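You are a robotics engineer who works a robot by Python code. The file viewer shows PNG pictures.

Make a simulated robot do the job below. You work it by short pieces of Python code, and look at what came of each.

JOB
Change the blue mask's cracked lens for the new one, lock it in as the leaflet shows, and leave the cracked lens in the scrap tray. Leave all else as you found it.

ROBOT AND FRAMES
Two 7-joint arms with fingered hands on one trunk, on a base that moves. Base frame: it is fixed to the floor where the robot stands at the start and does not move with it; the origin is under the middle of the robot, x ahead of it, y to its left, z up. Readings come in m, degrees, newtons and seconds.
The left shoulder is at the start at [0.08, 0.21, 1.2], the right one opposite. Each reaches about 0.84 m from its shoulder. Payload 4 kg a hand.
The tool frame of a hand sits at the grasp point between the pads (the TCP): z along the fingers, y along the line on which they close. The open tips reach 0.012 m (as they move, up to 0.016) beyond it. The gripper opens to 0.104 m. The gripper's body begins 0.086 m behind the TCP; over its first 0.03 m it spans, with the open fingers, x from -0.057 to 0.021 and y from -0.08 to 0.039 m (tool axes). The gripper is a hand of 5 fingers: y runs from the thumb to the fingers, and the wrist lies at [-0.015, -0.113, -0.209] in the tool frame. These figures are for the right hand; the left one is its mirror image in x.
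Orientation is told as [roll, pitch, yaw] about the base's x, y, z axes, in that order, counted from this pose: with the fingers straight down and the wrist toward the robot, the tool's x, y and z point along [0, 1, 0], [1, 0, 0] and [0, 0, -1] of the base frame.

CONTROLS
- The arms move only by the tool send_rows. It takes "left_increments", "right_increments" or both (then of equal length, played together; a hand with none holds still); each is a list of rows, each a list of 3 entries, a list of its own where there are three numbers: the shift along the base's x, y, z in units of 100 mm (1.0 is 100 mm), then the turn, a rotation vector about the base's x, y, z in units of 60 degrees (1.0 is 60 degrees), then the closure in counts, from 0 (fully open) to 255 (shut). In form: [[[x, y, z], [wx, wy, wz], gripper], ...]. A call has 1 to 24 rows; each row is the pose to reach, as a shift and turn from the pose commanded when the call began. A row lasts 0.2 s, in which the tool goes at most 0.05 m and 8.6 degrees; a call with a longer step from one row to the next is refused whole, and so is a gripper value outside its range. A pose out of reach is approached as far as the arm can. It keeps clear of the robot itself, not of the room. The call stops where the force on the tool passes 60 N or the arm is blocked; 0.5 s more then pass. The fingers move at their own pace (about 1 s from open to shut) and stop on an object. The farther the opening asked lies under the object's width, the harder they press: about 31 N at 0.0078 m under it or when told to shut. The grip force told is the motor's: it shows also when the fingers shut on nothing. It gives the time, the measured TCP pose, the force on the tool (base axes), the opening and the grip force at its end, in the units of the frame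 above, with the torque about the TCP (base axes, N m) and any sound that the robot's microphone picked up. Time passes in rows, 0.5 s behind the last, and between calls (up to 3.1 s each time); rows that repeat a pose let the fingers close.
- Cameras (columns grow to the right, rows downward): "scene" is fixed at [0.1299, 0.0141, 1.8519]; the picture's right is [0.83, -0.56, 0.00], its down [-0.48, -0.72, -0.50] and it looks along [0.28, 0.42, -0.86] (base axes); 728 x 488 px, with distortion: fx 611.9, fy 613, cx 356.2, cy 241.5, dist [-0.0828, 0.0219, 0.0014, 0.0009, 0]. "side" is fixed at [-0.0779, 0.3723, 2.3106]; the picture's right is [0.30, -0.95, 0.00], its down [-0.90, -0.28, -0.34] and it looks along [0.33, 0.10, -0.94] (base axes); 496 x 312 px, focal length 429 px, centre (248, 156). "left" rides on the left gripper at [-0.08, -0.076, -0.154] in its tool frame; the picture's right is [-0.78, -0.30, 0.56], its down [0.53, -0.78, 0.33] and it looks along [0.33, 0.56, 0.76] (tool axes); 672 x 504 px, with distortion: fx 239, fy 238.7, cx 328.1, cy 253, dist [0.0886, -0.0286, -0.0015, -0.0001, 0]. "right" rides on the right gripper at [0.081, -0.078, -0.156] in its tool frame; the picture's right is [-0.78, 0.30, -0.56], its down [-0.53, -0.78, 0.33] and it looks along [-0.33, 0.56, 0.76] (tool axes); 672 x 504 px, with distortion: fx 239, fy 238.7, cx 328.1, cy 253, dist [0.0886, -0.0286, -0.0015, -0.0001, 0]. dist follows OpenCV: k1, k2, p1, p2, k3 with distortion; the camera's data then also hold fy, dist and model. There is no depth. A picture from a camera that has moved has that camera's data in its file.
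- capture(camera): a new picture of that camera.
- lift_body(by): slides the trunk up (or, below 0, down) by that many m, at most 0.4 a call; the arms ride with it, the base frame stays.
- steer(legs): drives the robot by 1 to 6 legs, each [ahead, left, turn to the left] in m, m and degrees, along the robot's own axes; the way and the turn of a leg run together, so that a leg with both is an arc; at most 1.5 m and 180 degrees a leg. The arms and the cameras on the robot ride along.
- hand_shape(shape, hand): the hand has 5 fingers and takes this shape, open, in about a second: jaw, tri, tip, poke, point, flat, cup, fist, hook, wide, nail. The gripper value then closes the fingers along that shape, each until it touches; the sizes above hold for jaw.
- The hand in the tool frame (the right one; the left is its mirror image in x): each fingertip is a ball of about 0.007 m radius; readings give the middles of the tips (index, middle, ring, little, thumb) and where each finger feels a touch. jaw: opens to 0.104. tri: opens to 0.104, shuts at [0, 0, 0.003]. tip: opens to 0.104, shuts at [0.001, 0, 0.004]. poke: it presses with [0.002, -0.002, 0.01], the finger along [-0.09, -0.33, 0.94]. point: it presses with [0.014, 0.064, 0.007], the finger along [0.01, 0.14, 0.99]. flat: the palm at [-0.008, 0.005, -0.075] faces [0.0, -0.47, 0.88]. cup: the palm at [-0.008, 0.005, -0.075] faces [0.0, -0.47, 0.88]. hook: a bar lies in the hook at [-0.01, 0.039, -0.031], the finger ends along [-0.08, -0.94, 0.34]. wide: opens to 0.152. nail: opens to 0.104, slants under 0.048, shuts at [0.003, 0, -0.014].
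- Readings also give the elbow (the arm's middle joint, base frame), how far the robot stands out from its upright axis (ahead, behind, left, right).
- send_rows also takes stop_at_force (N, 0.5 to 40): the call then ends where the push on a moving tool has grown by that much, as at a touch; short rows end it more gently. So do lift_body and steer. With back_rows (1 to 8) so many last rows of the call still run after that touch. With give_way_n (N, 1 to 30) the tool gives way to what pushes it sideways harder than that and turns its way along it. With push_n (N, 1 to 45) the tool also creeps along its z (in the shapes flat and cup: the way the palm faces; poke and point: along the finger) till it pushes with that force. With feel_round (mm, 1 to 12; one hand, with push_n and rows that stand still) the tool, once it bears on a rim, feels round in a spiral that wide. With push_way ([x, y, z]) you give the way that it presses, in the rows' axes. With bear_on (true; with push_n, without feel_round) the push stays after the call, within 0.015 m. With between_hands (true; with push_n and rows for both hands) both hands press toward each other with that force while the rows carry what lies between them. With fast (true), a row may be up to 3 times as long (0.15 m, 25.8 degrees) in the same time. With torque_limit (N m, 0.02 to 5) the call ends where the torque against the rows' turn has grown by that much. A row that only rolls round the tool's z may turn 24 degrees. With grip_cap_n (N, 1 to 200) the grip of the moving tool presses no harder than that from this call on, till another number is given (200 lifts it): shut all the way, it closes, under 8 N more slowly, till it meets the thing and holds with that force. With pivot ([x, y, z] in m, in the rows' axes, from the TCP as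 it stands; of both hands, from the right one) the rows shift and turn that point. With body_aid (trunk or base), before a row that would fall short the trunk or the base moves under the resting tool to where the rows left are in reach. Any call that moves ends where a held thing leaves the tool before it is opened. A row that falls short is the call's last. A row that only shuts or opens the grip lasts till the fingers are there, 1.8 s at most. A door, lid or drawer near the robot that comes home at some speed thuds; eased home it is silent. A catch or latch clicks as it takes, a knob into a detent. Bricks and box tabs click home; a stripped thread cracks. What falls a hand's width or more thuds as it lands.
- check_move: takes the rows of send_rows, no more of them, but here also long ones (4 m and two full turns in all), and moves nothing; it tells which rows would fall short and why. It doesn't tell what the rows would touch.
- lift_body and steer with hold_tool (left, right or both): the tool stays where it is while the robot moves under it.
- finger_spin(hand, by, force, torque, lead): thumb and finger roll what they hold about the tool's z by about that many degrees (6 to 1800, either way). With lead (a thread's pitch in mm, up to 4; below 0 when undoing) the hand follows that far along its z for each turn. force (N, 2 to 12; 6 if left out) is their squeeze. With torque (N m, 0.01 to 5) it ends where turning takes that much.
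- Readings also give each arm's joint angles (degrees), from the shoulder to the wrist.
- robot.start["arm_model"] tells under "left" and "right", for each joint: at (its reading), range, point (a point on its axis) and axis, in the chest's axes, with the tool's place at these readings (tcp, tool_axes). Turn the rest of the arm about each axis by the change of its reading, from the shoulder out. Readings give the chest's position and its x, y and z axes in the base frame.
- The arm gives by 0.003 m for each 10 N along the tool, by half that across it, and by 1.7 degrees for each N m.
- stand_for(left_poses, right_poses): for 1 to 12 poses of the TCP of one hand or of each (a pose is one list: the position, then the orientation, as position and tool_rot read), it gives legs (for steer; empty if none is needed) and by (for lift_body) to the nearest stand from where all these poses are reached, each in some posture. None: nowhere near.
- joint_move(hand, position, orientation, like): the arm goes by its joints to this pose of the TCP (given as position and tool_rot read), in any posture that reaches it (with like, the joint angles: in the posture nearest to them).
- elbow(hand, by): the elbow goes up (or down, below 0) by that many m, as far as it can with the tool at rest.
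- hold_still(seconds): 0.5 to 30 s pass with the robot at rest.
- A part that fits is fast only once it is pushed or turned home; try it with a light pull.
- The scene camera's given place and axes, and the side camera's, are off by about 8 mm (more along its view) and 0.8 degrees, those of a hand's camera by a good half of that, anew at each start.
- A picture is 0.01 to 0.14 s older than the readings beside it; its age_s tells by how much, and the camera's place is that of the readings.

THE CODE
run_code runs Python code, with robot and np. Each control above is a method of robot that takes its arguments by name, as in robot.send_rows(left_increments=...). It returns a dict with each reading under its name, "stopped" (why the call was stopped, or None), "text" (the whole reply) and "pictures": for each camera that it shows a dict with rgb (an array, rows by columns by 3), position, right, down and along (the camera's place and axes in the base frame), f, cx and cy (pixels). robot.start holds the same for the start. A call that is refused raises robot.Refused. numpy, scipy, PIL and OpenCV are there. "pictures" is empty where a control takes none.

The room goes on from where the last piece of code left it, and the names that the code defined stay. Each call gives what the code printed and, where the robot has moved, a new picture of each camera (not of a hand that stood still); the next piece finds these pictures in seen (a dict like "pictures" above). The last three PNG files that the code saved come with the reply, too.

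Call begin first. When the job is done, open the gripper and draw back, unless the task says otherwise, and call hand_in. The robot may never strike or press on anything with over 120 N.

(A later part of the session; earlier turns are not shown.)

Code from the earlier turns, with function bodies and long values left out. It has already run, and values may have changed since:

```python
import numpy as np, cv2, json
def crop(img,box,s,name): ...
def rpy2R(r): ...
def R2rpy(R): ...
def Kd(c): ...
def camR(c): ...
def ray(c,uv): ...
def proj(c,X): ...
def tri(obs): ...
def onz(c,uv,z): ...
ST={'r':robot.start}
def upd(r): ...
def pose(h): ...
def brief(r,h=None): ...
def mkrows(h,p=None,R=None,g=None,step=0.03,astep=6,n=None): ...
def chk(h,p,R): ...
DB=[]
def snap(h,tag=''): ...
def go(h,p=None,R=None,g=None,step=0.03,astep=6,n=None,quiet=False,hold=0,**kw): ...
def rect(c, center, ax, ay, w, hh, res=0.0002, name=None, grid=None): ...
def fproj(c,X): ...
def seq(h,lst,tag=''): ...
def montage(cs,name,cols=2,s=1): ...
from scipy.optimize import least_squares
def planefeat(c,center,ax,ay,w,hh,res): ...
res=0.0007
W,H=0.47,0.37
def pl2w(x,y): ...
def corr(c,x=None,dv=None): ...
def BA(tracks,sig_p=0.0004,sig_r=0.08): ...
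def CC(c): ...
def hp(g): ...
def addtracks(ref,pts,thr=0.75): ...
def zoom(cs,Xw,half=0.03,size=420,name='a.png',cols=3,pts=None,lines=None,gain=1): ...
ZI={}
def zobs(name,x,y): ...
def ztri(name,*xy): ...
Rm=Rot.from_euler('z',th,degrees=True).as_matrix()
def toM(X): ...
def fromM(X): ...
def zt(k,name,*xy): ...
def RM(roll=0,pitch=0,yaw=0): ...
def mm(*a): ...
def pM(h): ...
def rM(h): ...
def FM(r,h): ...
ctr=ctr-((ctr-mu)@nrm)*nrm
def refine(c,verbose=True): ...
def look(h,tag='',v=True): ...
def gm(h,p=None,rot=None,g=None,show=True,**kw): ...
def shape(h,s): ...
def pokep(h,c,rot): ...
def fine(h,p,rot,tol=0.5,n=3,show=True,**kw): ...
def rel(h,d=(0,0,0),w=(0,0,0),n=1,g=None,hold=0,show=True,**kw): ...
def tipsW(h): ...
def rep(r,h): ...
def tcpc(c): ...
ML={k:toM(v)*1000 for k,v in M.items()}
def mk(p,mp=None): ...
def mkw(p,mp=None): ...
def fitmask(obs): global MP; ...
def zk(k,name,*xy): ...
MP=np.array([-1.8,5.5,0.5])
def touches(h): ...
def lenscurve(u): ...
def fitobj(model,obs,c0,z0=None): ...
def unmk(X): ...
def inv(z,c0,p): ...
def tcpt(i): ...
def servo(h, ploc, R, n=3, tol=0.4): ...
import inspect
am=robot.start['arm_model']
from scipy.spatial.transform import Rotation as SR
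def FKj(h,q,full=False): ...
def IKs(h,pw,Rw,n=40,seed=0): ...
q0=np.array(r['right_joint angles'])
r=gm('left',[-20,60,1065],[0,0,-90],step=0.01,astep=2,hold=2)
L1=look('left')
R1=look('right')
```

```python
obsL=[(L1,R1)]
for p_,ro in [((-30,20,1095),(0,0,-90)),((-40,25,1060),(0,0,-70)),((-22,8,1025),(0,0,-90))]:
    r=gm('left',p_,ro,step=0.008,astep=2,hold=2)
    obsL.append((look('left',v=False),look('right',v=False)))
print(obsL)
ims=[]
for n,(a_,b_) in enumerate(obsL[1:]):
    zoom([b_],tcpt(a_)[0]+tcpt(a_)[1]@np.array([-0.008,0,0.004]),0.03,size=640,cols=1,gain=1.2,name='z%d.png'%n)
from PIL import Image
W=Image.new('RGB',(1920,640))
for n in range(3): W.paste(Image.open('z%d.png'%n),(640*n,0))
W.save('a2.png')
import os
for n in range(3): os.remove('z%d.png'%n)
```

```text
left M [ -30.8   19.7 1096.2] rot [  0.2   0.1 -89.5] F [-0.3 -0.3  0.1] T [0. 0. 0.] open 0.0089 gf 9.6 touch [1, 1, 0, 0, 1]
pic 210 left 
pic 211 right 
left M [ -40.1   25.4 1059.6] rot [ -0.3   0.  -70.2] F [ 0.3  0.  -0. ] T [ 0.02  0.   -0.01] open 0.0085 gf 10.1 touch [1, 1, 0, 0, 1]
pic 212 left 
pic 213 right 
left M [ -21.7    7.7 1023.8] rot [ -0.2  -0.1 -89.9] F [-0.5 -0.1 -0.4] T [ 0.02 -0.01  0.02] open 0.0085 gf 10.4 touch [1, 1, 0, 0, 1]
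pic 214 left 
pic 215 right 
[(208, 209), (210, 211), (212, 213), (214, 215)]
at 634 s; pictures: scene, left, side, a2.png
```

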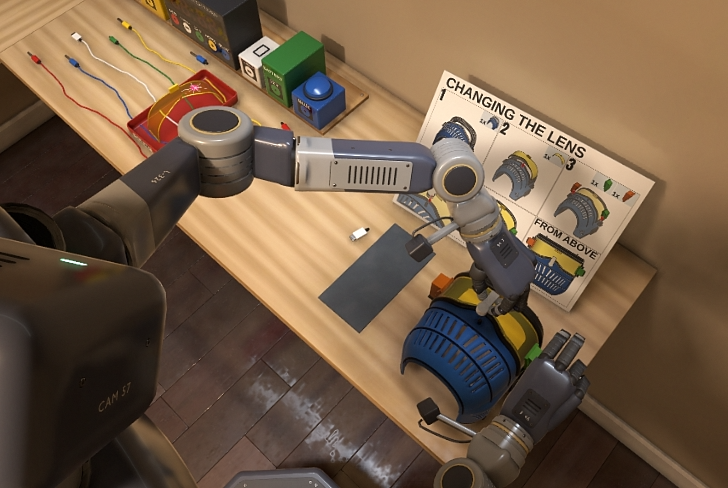

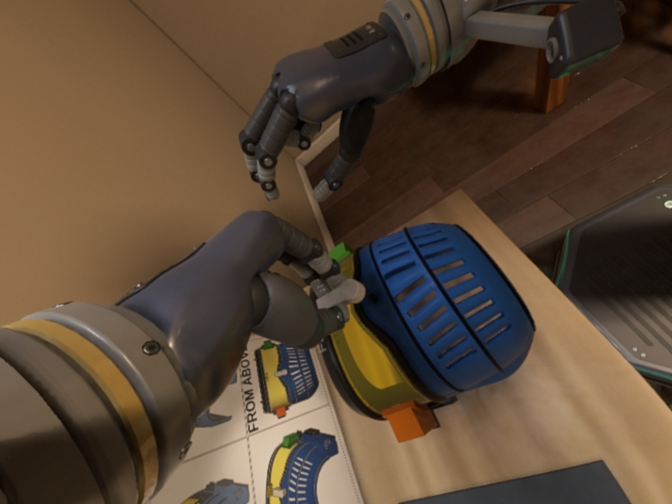

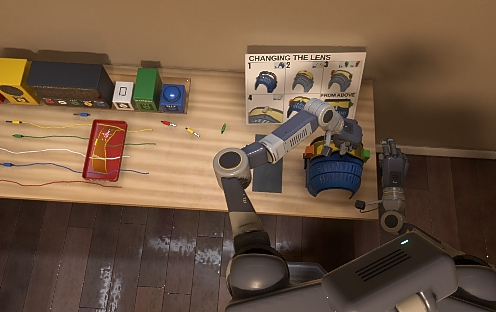

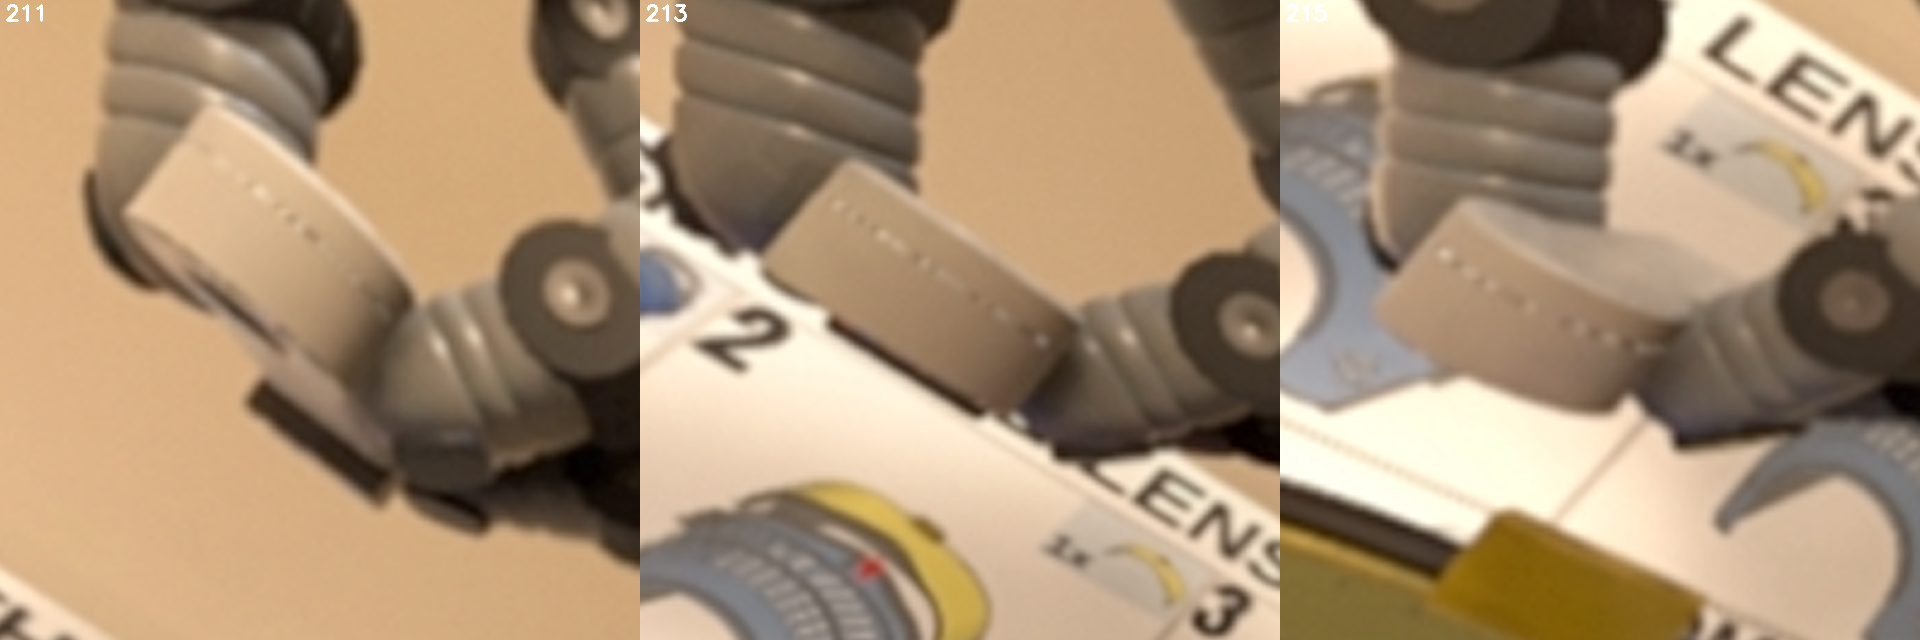

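```python
r=gm('left',[-35,20,1095],[0,0,-90],step=0.01,astep=2)
r=rel('left',[0,0,0],[0,28,0],n=12,hold=2); print(r['left_joint angles'])
obsL.append((look('left',v=False),look('right',v=False)))
a_,b_=obsL[-1]
zoom([a_,b_],tcpt(a_)[0]+tcpt(a_)[1]@np.array([-0.004,0,0.004]),0.03,size=900,cols=2,gain=1.3,name='z3.png')
print(zobs('z3.png',(450,450),(1350,450))[0][1:], len(zobs('z3.png',(450,450),(1350,450))[0]))
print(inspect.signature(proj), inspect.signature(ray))
```

```text
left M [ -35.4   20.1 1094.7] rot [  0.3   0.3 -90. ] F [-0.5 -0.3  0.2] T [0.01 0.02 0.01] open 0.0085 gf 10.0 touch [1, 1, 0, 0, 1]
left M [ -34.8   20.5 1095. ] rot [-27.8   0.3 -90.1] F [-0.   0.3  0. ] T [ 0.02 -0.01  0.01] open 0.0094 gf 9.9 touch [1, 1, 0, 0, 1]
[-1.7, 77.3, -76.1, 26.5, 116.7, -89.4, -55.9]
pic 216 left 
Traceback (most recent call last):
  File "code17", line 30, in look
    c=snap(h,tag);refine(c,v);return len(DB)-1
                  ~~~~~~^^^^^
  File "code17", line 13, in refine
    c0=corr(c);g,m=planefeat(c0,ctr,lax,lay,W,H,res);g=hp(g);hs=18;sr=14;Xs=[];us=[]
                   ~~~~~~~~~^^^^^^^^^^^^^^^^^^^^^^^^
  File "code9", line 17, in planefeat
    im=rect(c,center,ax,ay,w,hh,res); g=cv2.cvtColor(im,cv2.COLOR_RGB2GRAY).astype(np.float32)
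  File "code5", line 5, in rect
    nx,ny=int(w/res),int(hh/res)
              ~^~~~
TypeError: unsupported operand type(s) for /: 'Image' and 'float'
at 640 s; pictures: scene, left, side
```

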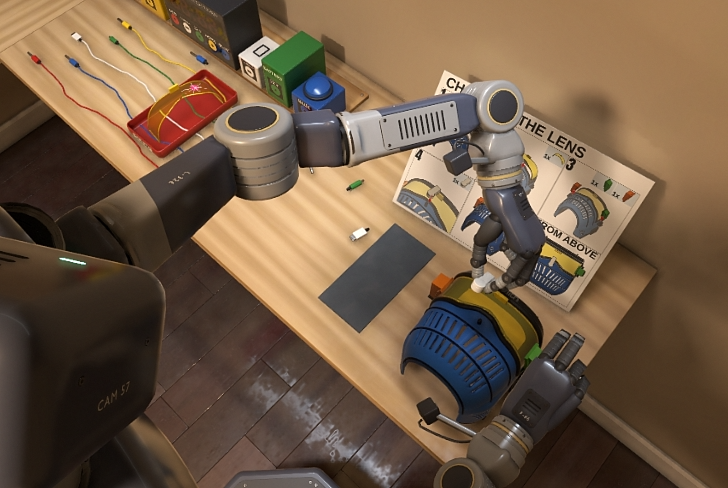

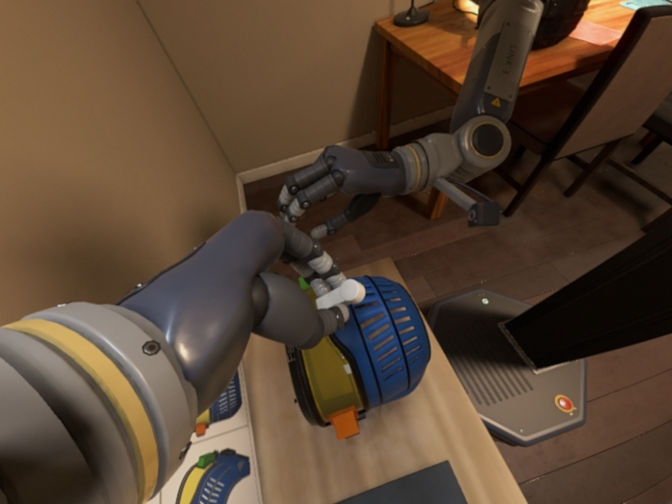

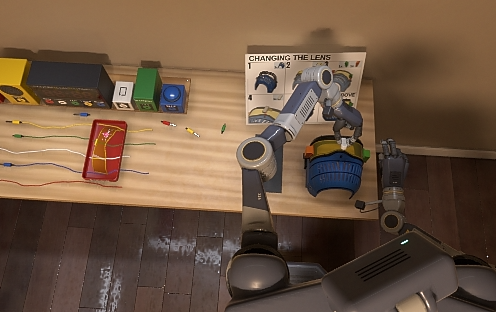

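```python
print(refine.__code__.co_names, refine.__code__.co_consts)
print('H',H,'res',res,'ctr',ctr)
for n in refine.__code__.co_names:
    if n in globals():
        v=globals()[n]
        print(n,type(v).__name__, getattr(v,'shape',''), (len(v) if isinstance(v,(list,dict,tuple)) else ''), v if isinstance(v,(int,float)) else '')
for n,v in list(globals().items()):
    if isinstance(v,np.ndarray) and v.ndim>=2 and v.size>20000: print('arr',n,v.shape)
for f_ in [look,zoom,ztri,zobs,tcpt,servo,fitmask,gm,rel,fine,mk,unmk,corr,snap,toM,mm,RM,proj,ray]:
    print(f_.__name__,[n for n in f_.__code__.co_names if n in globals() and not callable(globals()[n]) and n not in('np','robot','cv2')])
```

```text
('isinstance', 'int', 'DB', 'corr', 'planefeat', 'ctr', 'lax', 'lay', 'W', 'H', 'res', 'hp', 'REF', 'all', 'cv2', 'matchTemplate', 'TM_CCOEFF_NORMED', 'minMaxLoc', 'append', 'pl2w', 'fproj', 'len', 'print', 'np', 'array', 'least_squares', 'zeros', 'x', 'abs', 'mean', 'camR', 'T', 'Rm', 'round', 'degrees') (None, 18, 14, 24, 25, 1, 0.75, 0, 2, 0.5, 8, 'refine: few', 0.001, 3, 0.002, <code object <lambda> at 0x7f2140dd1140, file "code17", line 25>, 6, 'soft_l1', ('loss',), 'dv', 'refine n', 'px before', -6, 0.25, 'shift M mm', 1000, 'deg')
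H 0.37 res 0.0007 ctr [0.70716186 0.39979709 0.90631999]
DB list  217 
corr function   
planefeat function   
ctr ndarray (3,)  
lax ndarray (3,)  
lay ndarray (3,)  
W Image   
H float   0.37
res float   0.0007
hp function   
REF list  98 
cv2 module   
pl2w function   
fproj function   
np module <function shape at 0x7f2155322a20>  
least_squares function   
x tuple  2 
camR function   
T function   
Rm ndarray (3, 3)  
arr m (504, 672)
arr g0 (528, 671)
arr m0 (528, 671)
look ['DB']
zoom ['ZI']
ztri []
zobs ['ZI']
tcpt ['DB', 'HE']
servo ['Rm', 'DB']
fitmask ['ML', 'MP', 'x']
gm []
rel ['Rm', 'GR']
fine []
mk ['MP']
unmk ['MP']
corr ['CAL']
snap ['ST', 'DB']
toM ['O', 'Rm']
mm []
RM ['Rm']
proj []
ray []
at 640 s; pictures: none, as the robot has not moved
```

```python
W=0.47
obsL.append((look('left',v=True),look('right',v=True)))
a_,b_=obsL[-1]
zoom([a_,b_],tcpt(a_)[0]+tcpt(a_)[1]@np.array([-0.004,0,0.004]),0.03,size=900,cols=2,gain=1.3,name='z3.png')
zz=zobs('z3.png',(450,450),(1350,450)); print(type(zz),len(zz),[type(u_) for u_ in zz[0]], zz[0][1:])
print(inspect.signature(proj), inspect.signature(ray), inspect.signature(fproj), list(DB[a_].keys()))
print(type(ZI['z3.png']), [type(u_) for u_ in ZI['z3.png']])
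```

```text
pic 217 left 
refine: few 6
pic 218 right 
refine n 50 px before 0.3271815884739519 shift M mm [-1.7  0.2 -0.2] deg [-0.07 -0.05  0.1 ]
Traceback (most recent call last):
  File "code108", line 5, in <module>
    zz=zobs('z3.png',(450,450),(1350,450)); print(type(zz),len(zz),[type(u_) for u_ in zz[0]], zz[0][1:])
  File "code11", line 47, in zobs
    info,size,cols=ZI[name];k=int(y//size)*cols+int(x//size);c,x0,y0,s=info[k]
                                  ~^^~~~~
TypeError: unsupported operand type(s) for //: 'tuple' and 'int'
at 640 s; pictures: z3.png
```

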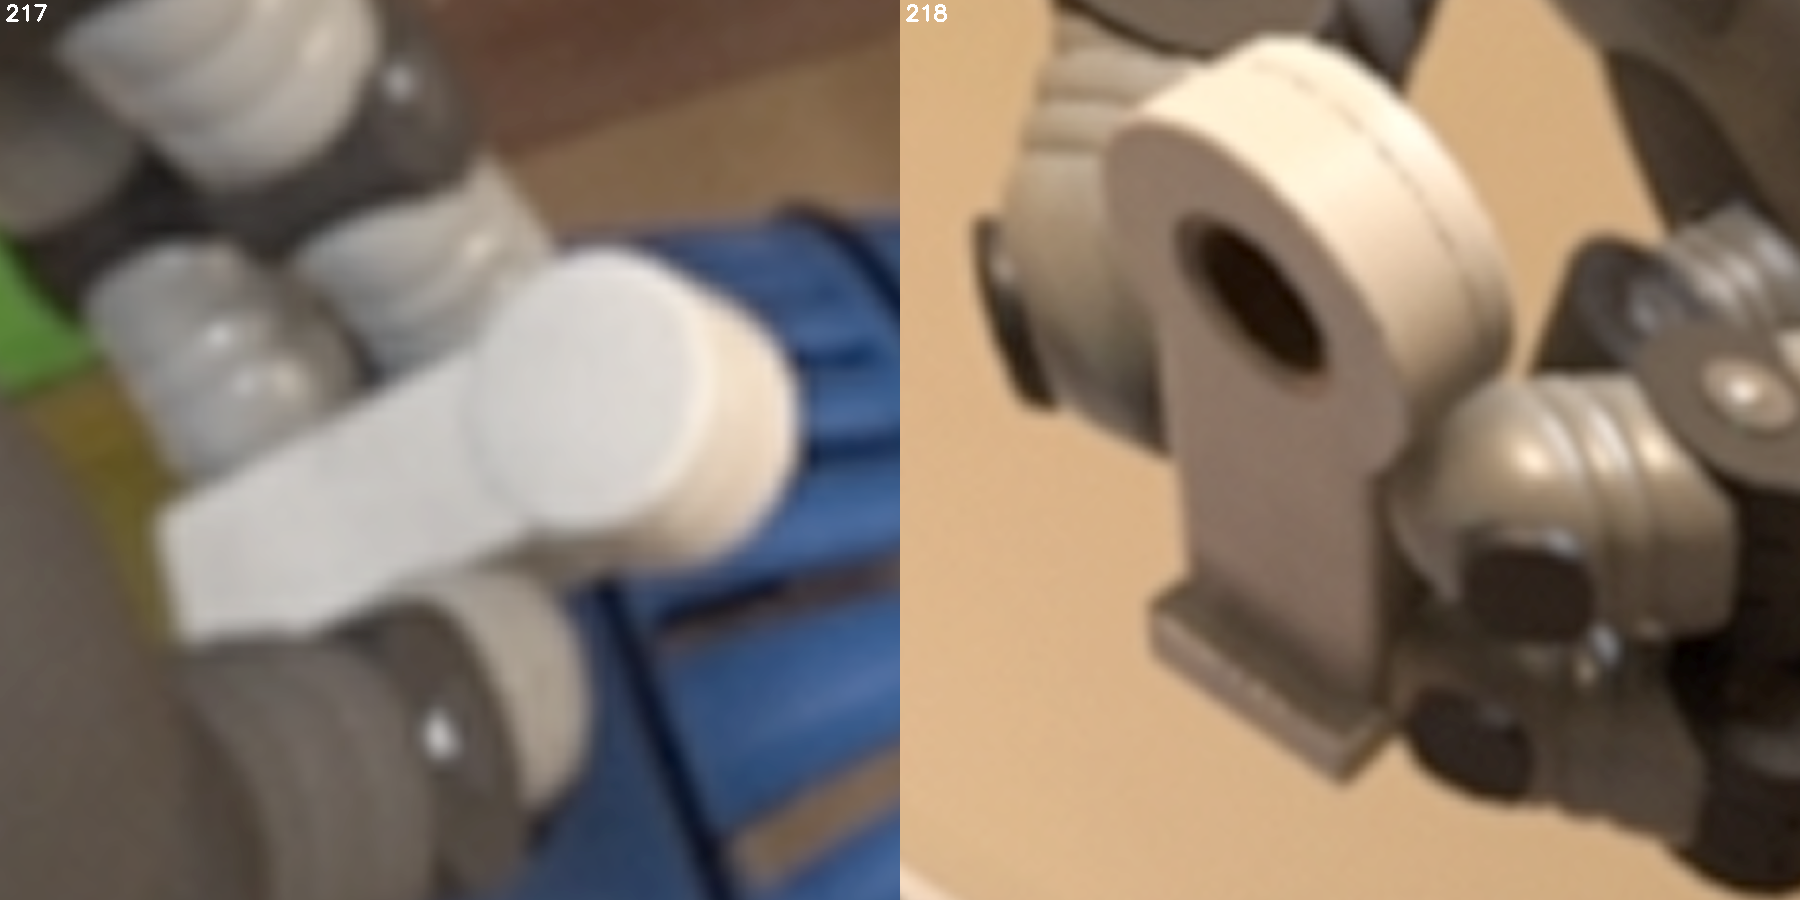

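```python
print(obsL)
zoom([214],tcpt(214)[0]+tcpt(214)[1]@np.array([-0.004,0,0.004]),0.03,size=900,cols=1,gain=1.3,name='z4.png')
o_=zobs('z3.png',1350,450); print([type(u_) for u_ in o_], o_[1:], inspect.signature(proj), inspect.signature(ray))
th_=np.linspace(0,2*np.pi,145)
def clipcurves(z):
    r_,h_,w_,L_,rc=z[6:11]
    circ=lambda rr,zz: np.c_[rr*np.cos(th_),rr*np.sin(th_),np.full_like(th_,zz)]
    ln=lambda a,b: np.linspace(a,b,30)
    return {'top':circ(r_,h_),'bot':circ(r_,0),'ch':circ(rc,0),
      'tR':ln([4,-w_,h_-.3],[L_,-w_,h_-.3]),'tL':ln([4,w_,h_-.3],[L_,w_,h_-.3]),'tip':ln([L_,-w_,h_-.3],[L_,w_,h_-.3]),
      'bR':ln([4,-w_,0],[L_,-w_,0]),'bL':ln([4,w_,0],[L_,w_,0]),'foot':ln([L_,-w_,-z[11]],[L_,w_,-z[11]]),'footr':ln([L_-z[12],-w_,-z[11]],[L_-z[12],w_,-z[11]])}
Rc0=np.diag([1.,-1,-1])
def clipT(z): return z[:3], SR.from_rotvec(np.radians(z[3:6])).as_matrix()@Rc0
def cobs(name,li,d,view):
    out=[]
    for k,pts in d.items():
        for (x_,y_) in pts:
            c,px=zobs(name,x_,y_)[:2]
            out.append((c,np.array(px),li,k,view))
    return out
CO=cobs('z3.png',217,{'top':[(610,250),(712,380),(580,528),(470,400),(520,285),(672,480)],'bot':[(798,410),(760,520),(690,567),(765,320)],'tR':[(470,350),(300,437),(165,513)],'tip':[(160,522),(185,630)],'tL':[(520,520),(400,575)]},-1)
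CO+=cobs('z3.png',217,{'bot':[(1105,170),(1150,120),(1250,165),(1330,270),(1390,380),(1398,440),(1135,270)],'top':[(1290,37),(1400,100),(1470,190),(1510,310)],'ch':[(1175,240),(1200,213),(1270,250),(1330,360),(1310,392),(1240,345),(1190,280)],'bL':[(1160,330),(1185,560)],'bR':[(1370,490),(1372,690)],'footr':[(1152,607),(1342,748)],'foot':[(1150,648),(1343,783)]},0)
CO+=cobs('z0.png',210,{'top':[(212,103),(300,160),(380,245),(412,300)],'bot':[(130,210),(200,245),(280,320),(340,395)],'foot':[(246,400),(378,503)]},1)
CO+=cobs('z1.png',212,{'top':[(210,160),(330,235),(437,322)],'bot':[(123,265),(240,335),(365,405)]},2)
CO+=cobs('z2.png',214,{'top':[(175,205),(270,280),(370,320)],'bot':[(95,315),(170,370),(310,412)]},3)
def dcurve(px,uv):
    a=uv[:-1];b=uv[1:];d=b-a;t=np.clip(((px-a)*d).sum(1)/((d*d).sum(1)+1e-12),0,1)
    e=px-(a+t[:,None]*d);k=np.argmin((e*e).sum(1));return e[k]
print(np.shape(proj(CO[0][0],np.array([mm(0,0,1000)]*3))))
```

```text
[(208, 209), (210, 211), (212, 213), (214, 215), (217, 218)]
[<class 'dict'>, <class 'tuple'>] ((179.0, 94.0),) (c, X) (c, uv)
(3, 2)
at 640 s; pictures: z4.png
```

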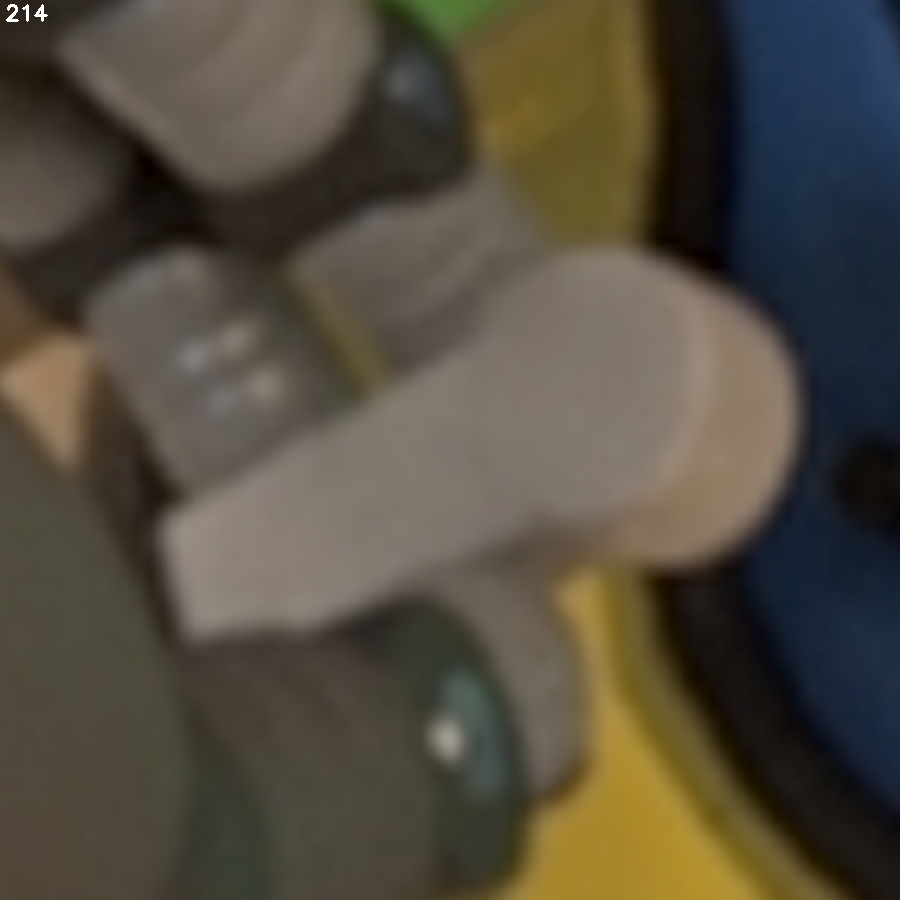

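```python
TT={li:tcpt(li) for li in (210,212,214,217)}
def resC(z):
    t,Rc=clipT(z); cv=clipcurves(z); out=[]; cache={}
    for c,px,li,k,view in CO:
        key=(view,k)
        if key not in cache:
            p,Rt=TT[li]
            off=z[13+3*view:16+3*view] if view>=0 else np.zeros(3)
            cache[key]=proj(c,p+((cv[k]@Rc.T+t+off)@Rt.T)/1000)
        out+=list(dcurve(px,cache[key])/0.4)
    out+=list(z[13:16]/1.2)+list(z[16:]/0.7)
    return np.array(out)
z0_=np.r_[-17,-1,9,0,0,0,9.3,10,6.5,33,4.5,3.5,3,np.zeros(12)]
s_=least_squares(resC,z0_,loss='soft_l1',x_scale=1.0,diff_step=None)
zc=s_.x; print(np.round(zc,2), np.sqrt(np.mean(s_.fun**2)))
J=s_.jac; print(np.round(np.sqrt(np.diag(np.linalg.inv(J.T@J))),2))
tC,RC=clipT(zc); print(np.round(RC,3))
```

```text
[-16.83  -3.55   9.46   3.19   2.3    1.93   8.89  10.8    6.67  32.44   4.48   3.84   3.97   0.24   1.48   0.94   0.06   1.17  -0.87   0.02   0.65  -1.61
   0.79   0.99  -0.3 ] 1.2813246286458029
[0.34 0.31 0.59 0.48 0.53 0.46 0.1  0.13 0.13 0.33 0.1  0.38 0.38 0.78 0.55 0.97 0.67 0.48 0.64 0.69 0.41 0.59 1.12 0.59 0.56]
[[ 0.999  0.033 -0.041]
 [ 0.035 -0.998  0.055]
 [-0.039 -0.056 -0.998]]
at 640 s; pictures: none, as the robot has not moved
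```

```python
def Rz(a): return SR.from_euler('z',a,degrees=True).as_matrix()
Rmask=Rm@Rz(MP[2]) if np.allclose(Rm@np.array([1,0,0]),(mm(1000,0,0)-mm(0,0,0))) else None
print(Rmask is not None, MP)
Rclip=Rmask@RC.T
def clipTCP(hole_local): return np.array(hole_local)-(Rmask.T@Rclip@tC)
print('tcp local for seat',clipTCP([-35,0,975.8]))
e_=SR.from_matrix(Rm.T@Rclip@np.linalg.inv(Rm.T@RM(0,0,0))).as_euler('xyz',degrees=True); print(e_, np.abs(RM(*e_)-Rclip).max())
rotC=list(e_)
r=rel('left',[0,0,0],[0,-28,0],n=12); print(r['left_joint angles'])
r=gm('left',mk(clipTCP([-35,0,1030])),rotC,step=0.008,astep=2); print(r['left_joint angles'])
r=gm('left',mk(clipTCP([-35,0,1003])),rotC,step=0.005,astep=2,hold=3); print(r['left_joint angles'])
L2=look('left');R2=look('right')
print(unmk(tcpt(L2)[0]), clipTCP([-35,0,1003]))
zoom([208,210,212,207,L2,R2],mkw(ML['peg']),0.02,size=600,cols=3,gain=2.2,pts=[mkw(ML['peg']),mkw(ML['peg']-np.array([0,0,9]))])
```

```text
True [-4.30698363  4.98569108 -0.89896682]
tcp local for seat [-17.70136805  -2.45859424 984.7435437 ]
[ -2.35862669  -3.15385649 -88.89936159] 2.7755575615628914e-16
left M [ -36.9   20.6 1095.3] rot [  0.2   0.3 -90. ] F [-0.   0.2 -0.1] T [0.02 0.03 0.  ] open 0.0094 gf 9.6 touch [1, 1, 0, 0, 1]
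[15.9, 77.3, -84.2, 67.2, 101.4, -62.7, -46.2]
left M [ -20.5    2.  1037.9] rot [ -2.4  -3.3 -89.1] F [ 0.3  0.5 -0.2] T [ 0.02 -0.01  0.05] open 0.0088 gf 9.7 touch [1, 1, 0, 0, 1]
[10.7, 70.3, -83.2, 55.0, 104.0, -59.6, -55.8]
left M [ -22.6    1.9 1013.7] rot [ -2.6  -3.1 -88.5] F [-0.   0.6  0.1] T [ 0.02 -0.01  0.  ] open 0.008 gf 9.5 touch [1, 1, 0, 0, 1]
[10.4, 67.5, -83.4, 53.9, 102.6, -57.8, -57.1]
pic 219 left 
refine n 16 px before 0.10802344454565649 shift M mm [ 0.4 -0.2 -0.6] deg [ 0.01 -0.   -0.01]
pic 220 right 
refine n 24 px before 0.33946712664146556 shift M mm [-1.2 -0.2 -0.4] deg [-0.05 -0.03  0.04]
[ -18.65632108   -2.75560776 1012.97608875] [ -17.70136805   -2.45859424 1011.9435437 ]
at 646 s; pictures: scene, left, side, a.png
```

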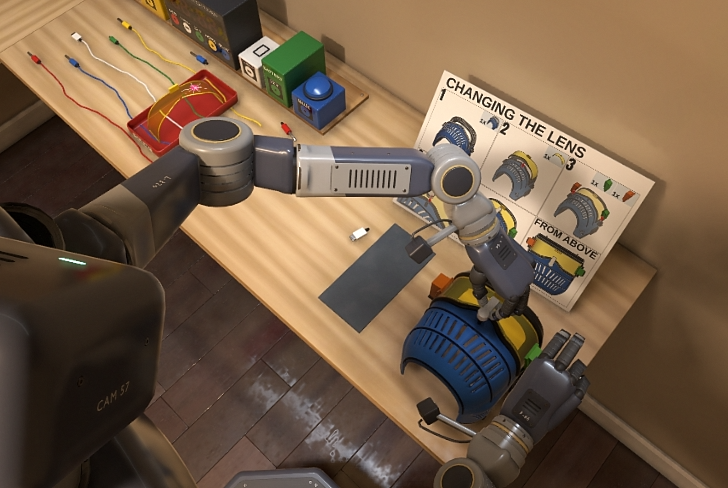

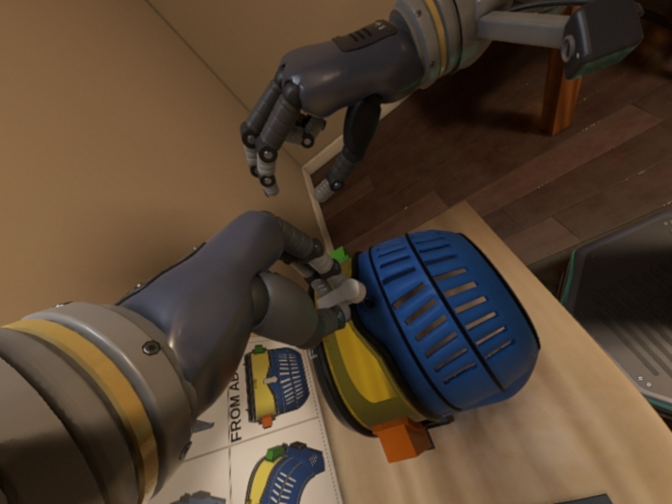

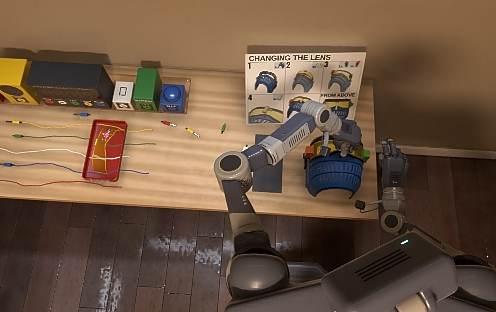

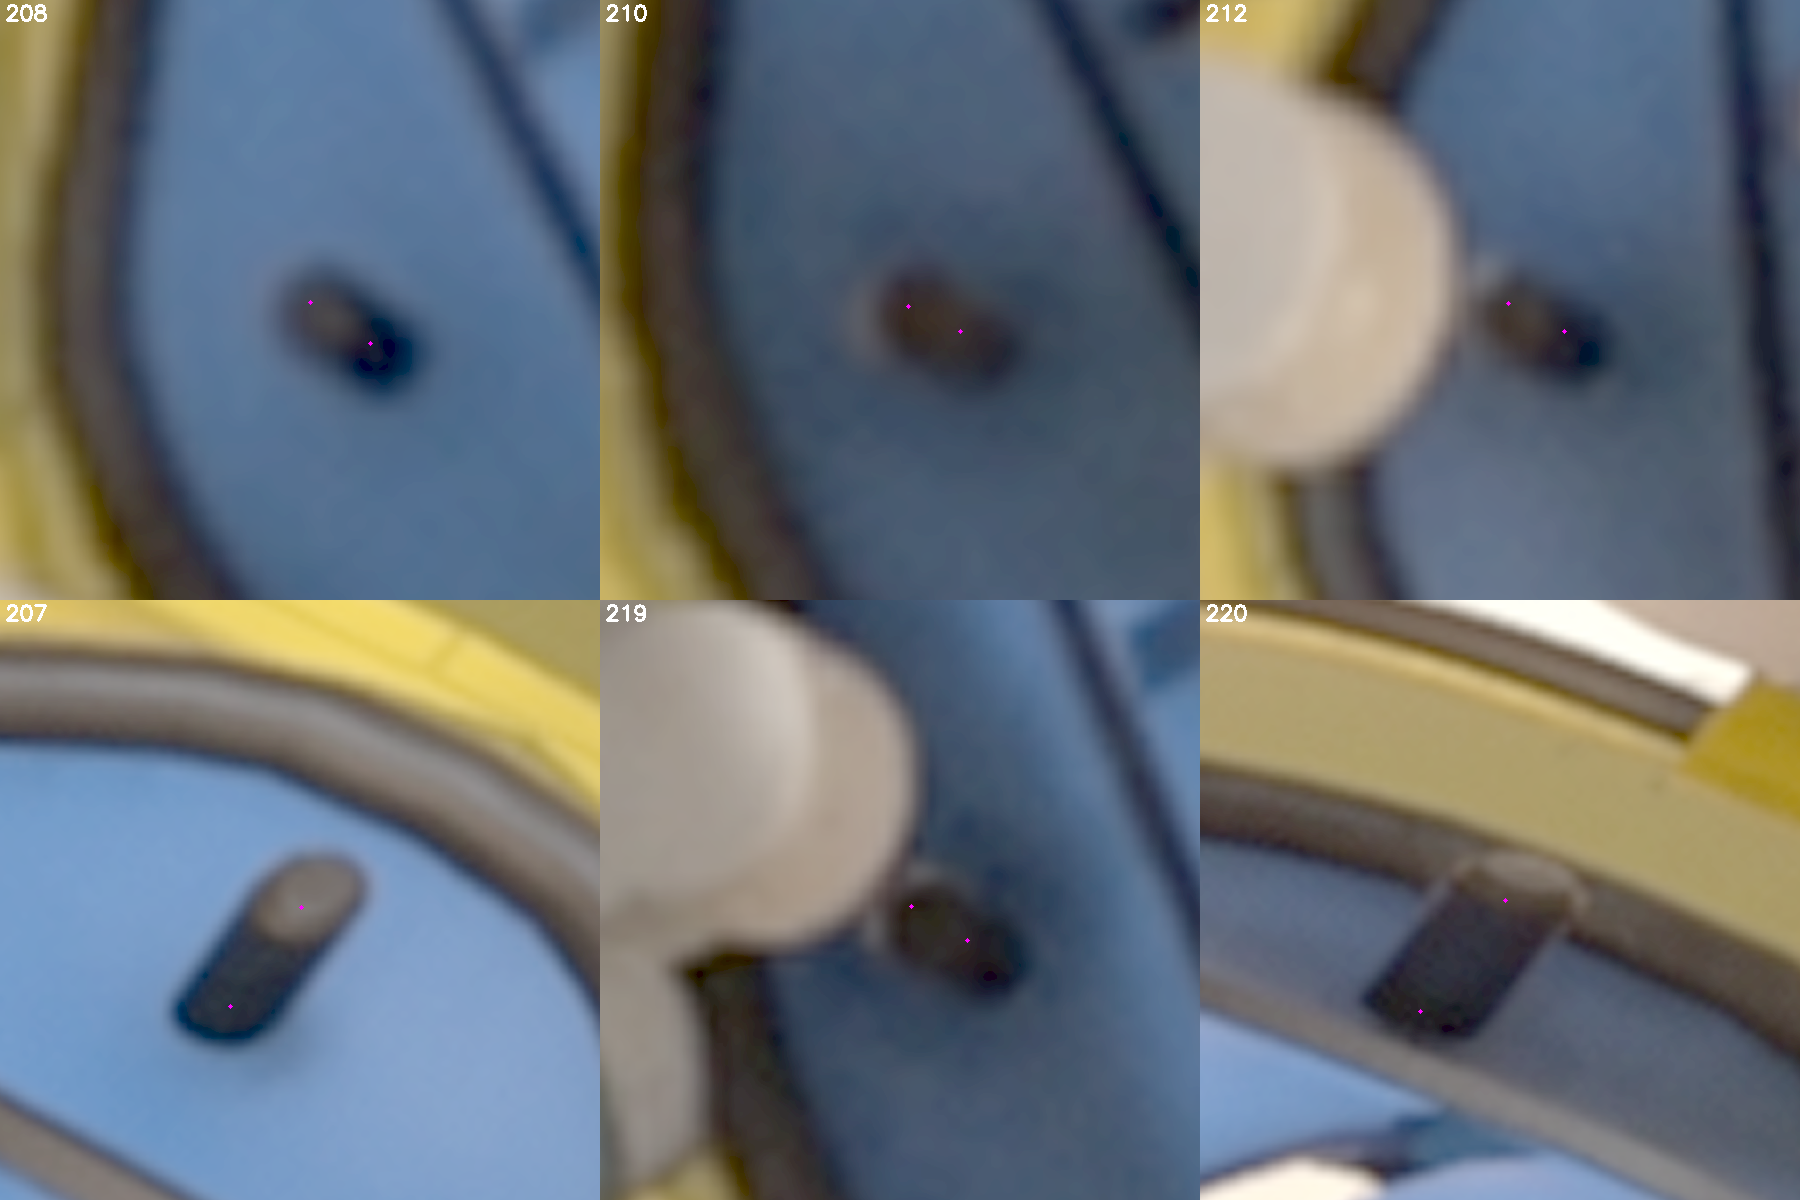

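```python
pt=ztri('a.png',(325,308),(922,310),(1520,310),(311,895),(928,915),(1522,880)); print(unmk(pt[0]),pt[1])
pb=ztri('a.png',(378,355),(972,342),(1572,342),(226,1012),(988,960),(1418,1010)); print(unmk(pb[0]),pb[1])
pt2=ztri('a.png',(928,915),(1522,880)); print(unmk(pt2[0]),pt2[1])
pb2=ztri('a.png',(988,960),(1418,1010)); print(unmk(pb2[0]),pb2[1])
def clipW(li,keys=('top','bot','tR','tL','tip','foot')):
    p,Rt=tcpt(li); cv=clipcurves(zc)
    return [p+((cv[k]@RC.T+tC)@Rt.T)/1000 for k in keys]
def holeL(li):
    p,Rt=tcpt(li); return unmk(p+Rt@tC/1000)
print('hole',holeL(L2))
pts=[q for cv in clipW(L2) for q in cv[::6]]
zoom([L2,R2],mkw([-33,0,997]),0.03,size=900,cols=2,gain=1.6,pts=pts+[pt[0]],name='b.png')
```

```text
[-35.40181261   0.49420729 981.6       ] [[-0.4, -0.4], [-0.3, -0.1], [-0.4, -0.1], [-2.5, 0.5], [-0.8, -0.6], [-3.6, 0.9]]
[-34.69740772   0.43245175 970.9       ] [[0.1, -0.1], [-0.1, -0.0], [-0.1, -0.0], [-1.3, -0.2], [-0.9, -0.7], [-2.0, 0.9]]
[-35.32716491   0.37409184 981.9       ] [[-1.0, -0.7], [-3.0, 0.4]]
[-34.74932155   0.64994878 971.1       ] [[-0.8, -0.5], [-2.6, 0.4]]
hole [ -35.96696459   -0.38859009 1004.03108034]
at 646 s; pictures: b.png
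```

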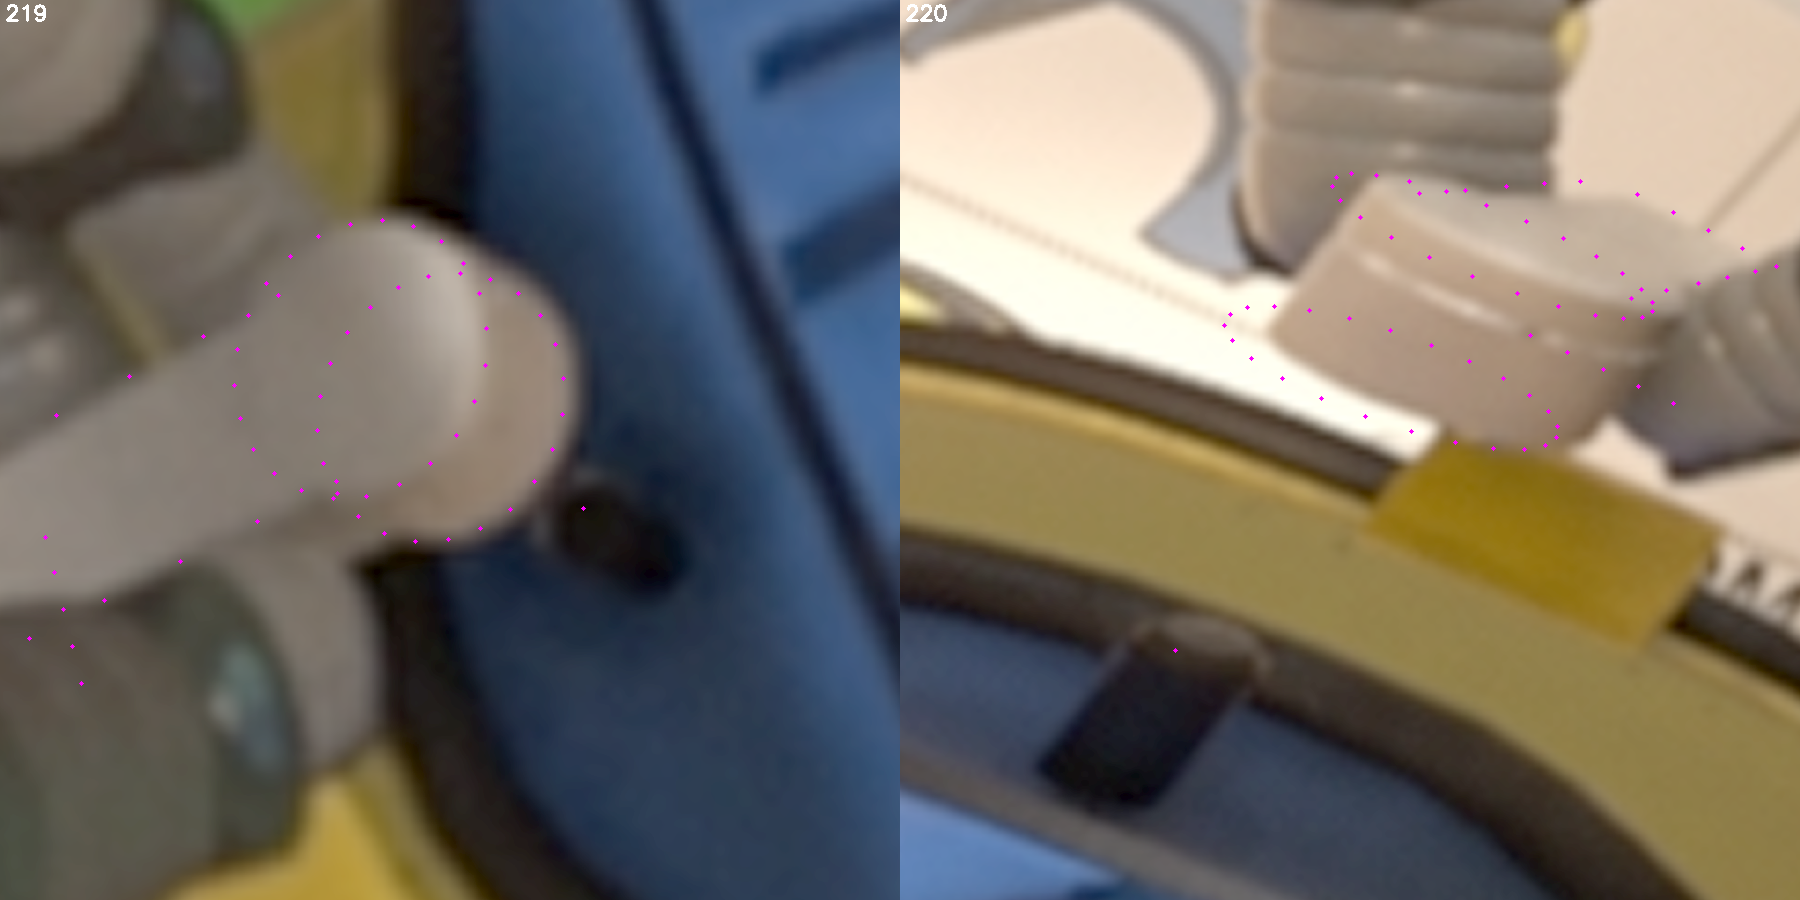

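```python
def fitHP(name,li,hubd,pegd,peg0):
    p,Rt=tcpt(li); cv=clipcurves(zc); Rcw=Rt@RC
    h0=p+Rt@tC/1000
    ob=[(zobs(name,*xy),k) for k,v in hubd.items() for xy in v]
    op=[(zobs(name,*xy),k) for k,v in pegd.items() for xy in v]
    cams=[]
    for (c,px),k in ob:
        if not any(c is d for d in cams): cams.append(c)
    def f(z):
        out=[]
        hw=h0+Rmask@z[:3]/1000; pw=peg0+Rmask@z[3:6]/1000
        offs=lambda c: (Rmask@z[8:11]/1000 if c is cams[-1] else 0)
        for (c,px),k in ob:
            cc=cv[k]*np.array([z[7],z[7],1]) if k in('top','bot') else cv[k]
            out+=list(dcurve(np.array(px),proj(c,hw+offs(c)+cc@Rcw.T/1000))/0.4)
        for (c,px),k in op:
            circ=np.c_[z[6]*np.cos(th_),z[6]*np.sin(th_),0*th_]
            if k=='top': uv=proj(c,pw+offs(c)+circ/1000); out+=list(dcurve(np.array(px),uv)/0.5)
            else:
                ax=proj(c,pw+offs(c)+np.c_[np.zeros(20),np.zeros(20),np.linspace(3,-14,20)]/1000)
                e=dcurve(np.array(px),ax); n=e/np.linalg.norm(e)
                rad=((proj(c,pw+offs(c)+(circ-[0,0,5])/1000)-proj(c,(pw+offs(c)-np.array([0,0,.005]))[None]))@n).max()
                out.append((np.linalg.norm(e)-rad)/0.4)
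        return np.r_[out,z[8:11]/1.5,(z[6]-3.25)/0.3,(z[7]-1)/0.03,z[:6]/5]
    s=least_squares(f,np.r_[np.zeros(6),3.25,1,0,0,0],loss='soft_l1')
    z=s.x; Hh=unmk(h0)+z[:3]; Pp=unmk(peg0)+z[3:6]
    Cv=np.linalg.inv(s.jac.T@s.jac); D=np.c_[np.eye(3),-np.eye(3),np.zeros((3,5))]
    print('hole',np.round(Hh,2),'peg',np.round(Pp,2),'diff',np.round(Hh-Pp,2),'+-',np.round(np.sqrt(np.diag(D@Cv@D.T)),2),'r',np.round(z[6:],2),'rms',np.sqrt(np.mean(s.fun**2)).round(2))
    return Hh-Pp
dHP=fitHP('b.png',L2,{'top':[(380,214),(483,340),(440,455),(370,492),(1378,178),(1450,235),(1560,283),(1660,308),(1685,303)],
 'bot':[(579,380),(540,295),(530,503),(450,545),(1272,328),(1330,372),(1440,425),(1530,448),(1590,440)]},
 {'top':[(590,468),(545,520),(1160,618),(1215,620),(1268,662),(1135,632)],'side':[(640,492),(675,530),(575,565),(620,590),(1042,763),(1100,680),(1157,800),(1240,705)]},pt[0])
```

```text
hole [ -37.4     0.66 1006.23] peg [-36.15   2.17 983.38] diff [-1.25 -1.51 22.85] +- [0.36 0.18 0.38] r [ 3.23  1.   -1.2  -3.42  0.35] rms 0.86
at 646 s; pictures: none, as the robot has not moved
```

```python
r=rel('left',[1.25,1.5,-10],n=5,hold=2)
servo('left',np.array([-17.4,-1.25,995.5]),Rclip)
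L3=look('left');R3=look('right')
print(unmk(tcpt(L3)[0]),holeL(L3))
zoom([L3,R3],mkw([-33,0,985]),0.025,size=900,cols=2,gain=1.8,name='b.png')
```

```text
left M [ -21.2    4.7 1002.7] rot [ -2.6  -3.1 -88.5] F [ 0.1  0.3 -0.1] T [-0.01 -0.03  0.  ] open 0.008 gf 9.8 touch [1, 1, 0, 0, 1]
pic 221 left 
servo err [-1.7 -0.1 -7.1] [ 0.04 -0.02 -0.32] refined
pic 222 left 
servo err [ 0.2 -0.2  0.5] [-0.02 -0.17  0.16] refined
pic 223 left 
servo err [0.3 0.5 0.1] [-0.    0.29 -0.17] refined
pic 224 left 
servo err [-1.1 -0.7 -0.7] [ 0.03  0.26 -0.15] refined
pic 225 left 
refine n 14 px before 0.6832420682532998 shift M mm [-0.6  0.4 -0.4] deg [-0.04 -0.05 -0.03]
pic 226 right 
refine n 13 px before 0.42203401647261474 shift M mm [-0.5 -0.1 -0.3] deg [-0.08 -0.07  0.01]
[-16.34536196  -0.5393311  996.23102633] [-33.60951301   1.8688425  987.20749512]
at 650 s; pictures: scene, left, side, b.png
```

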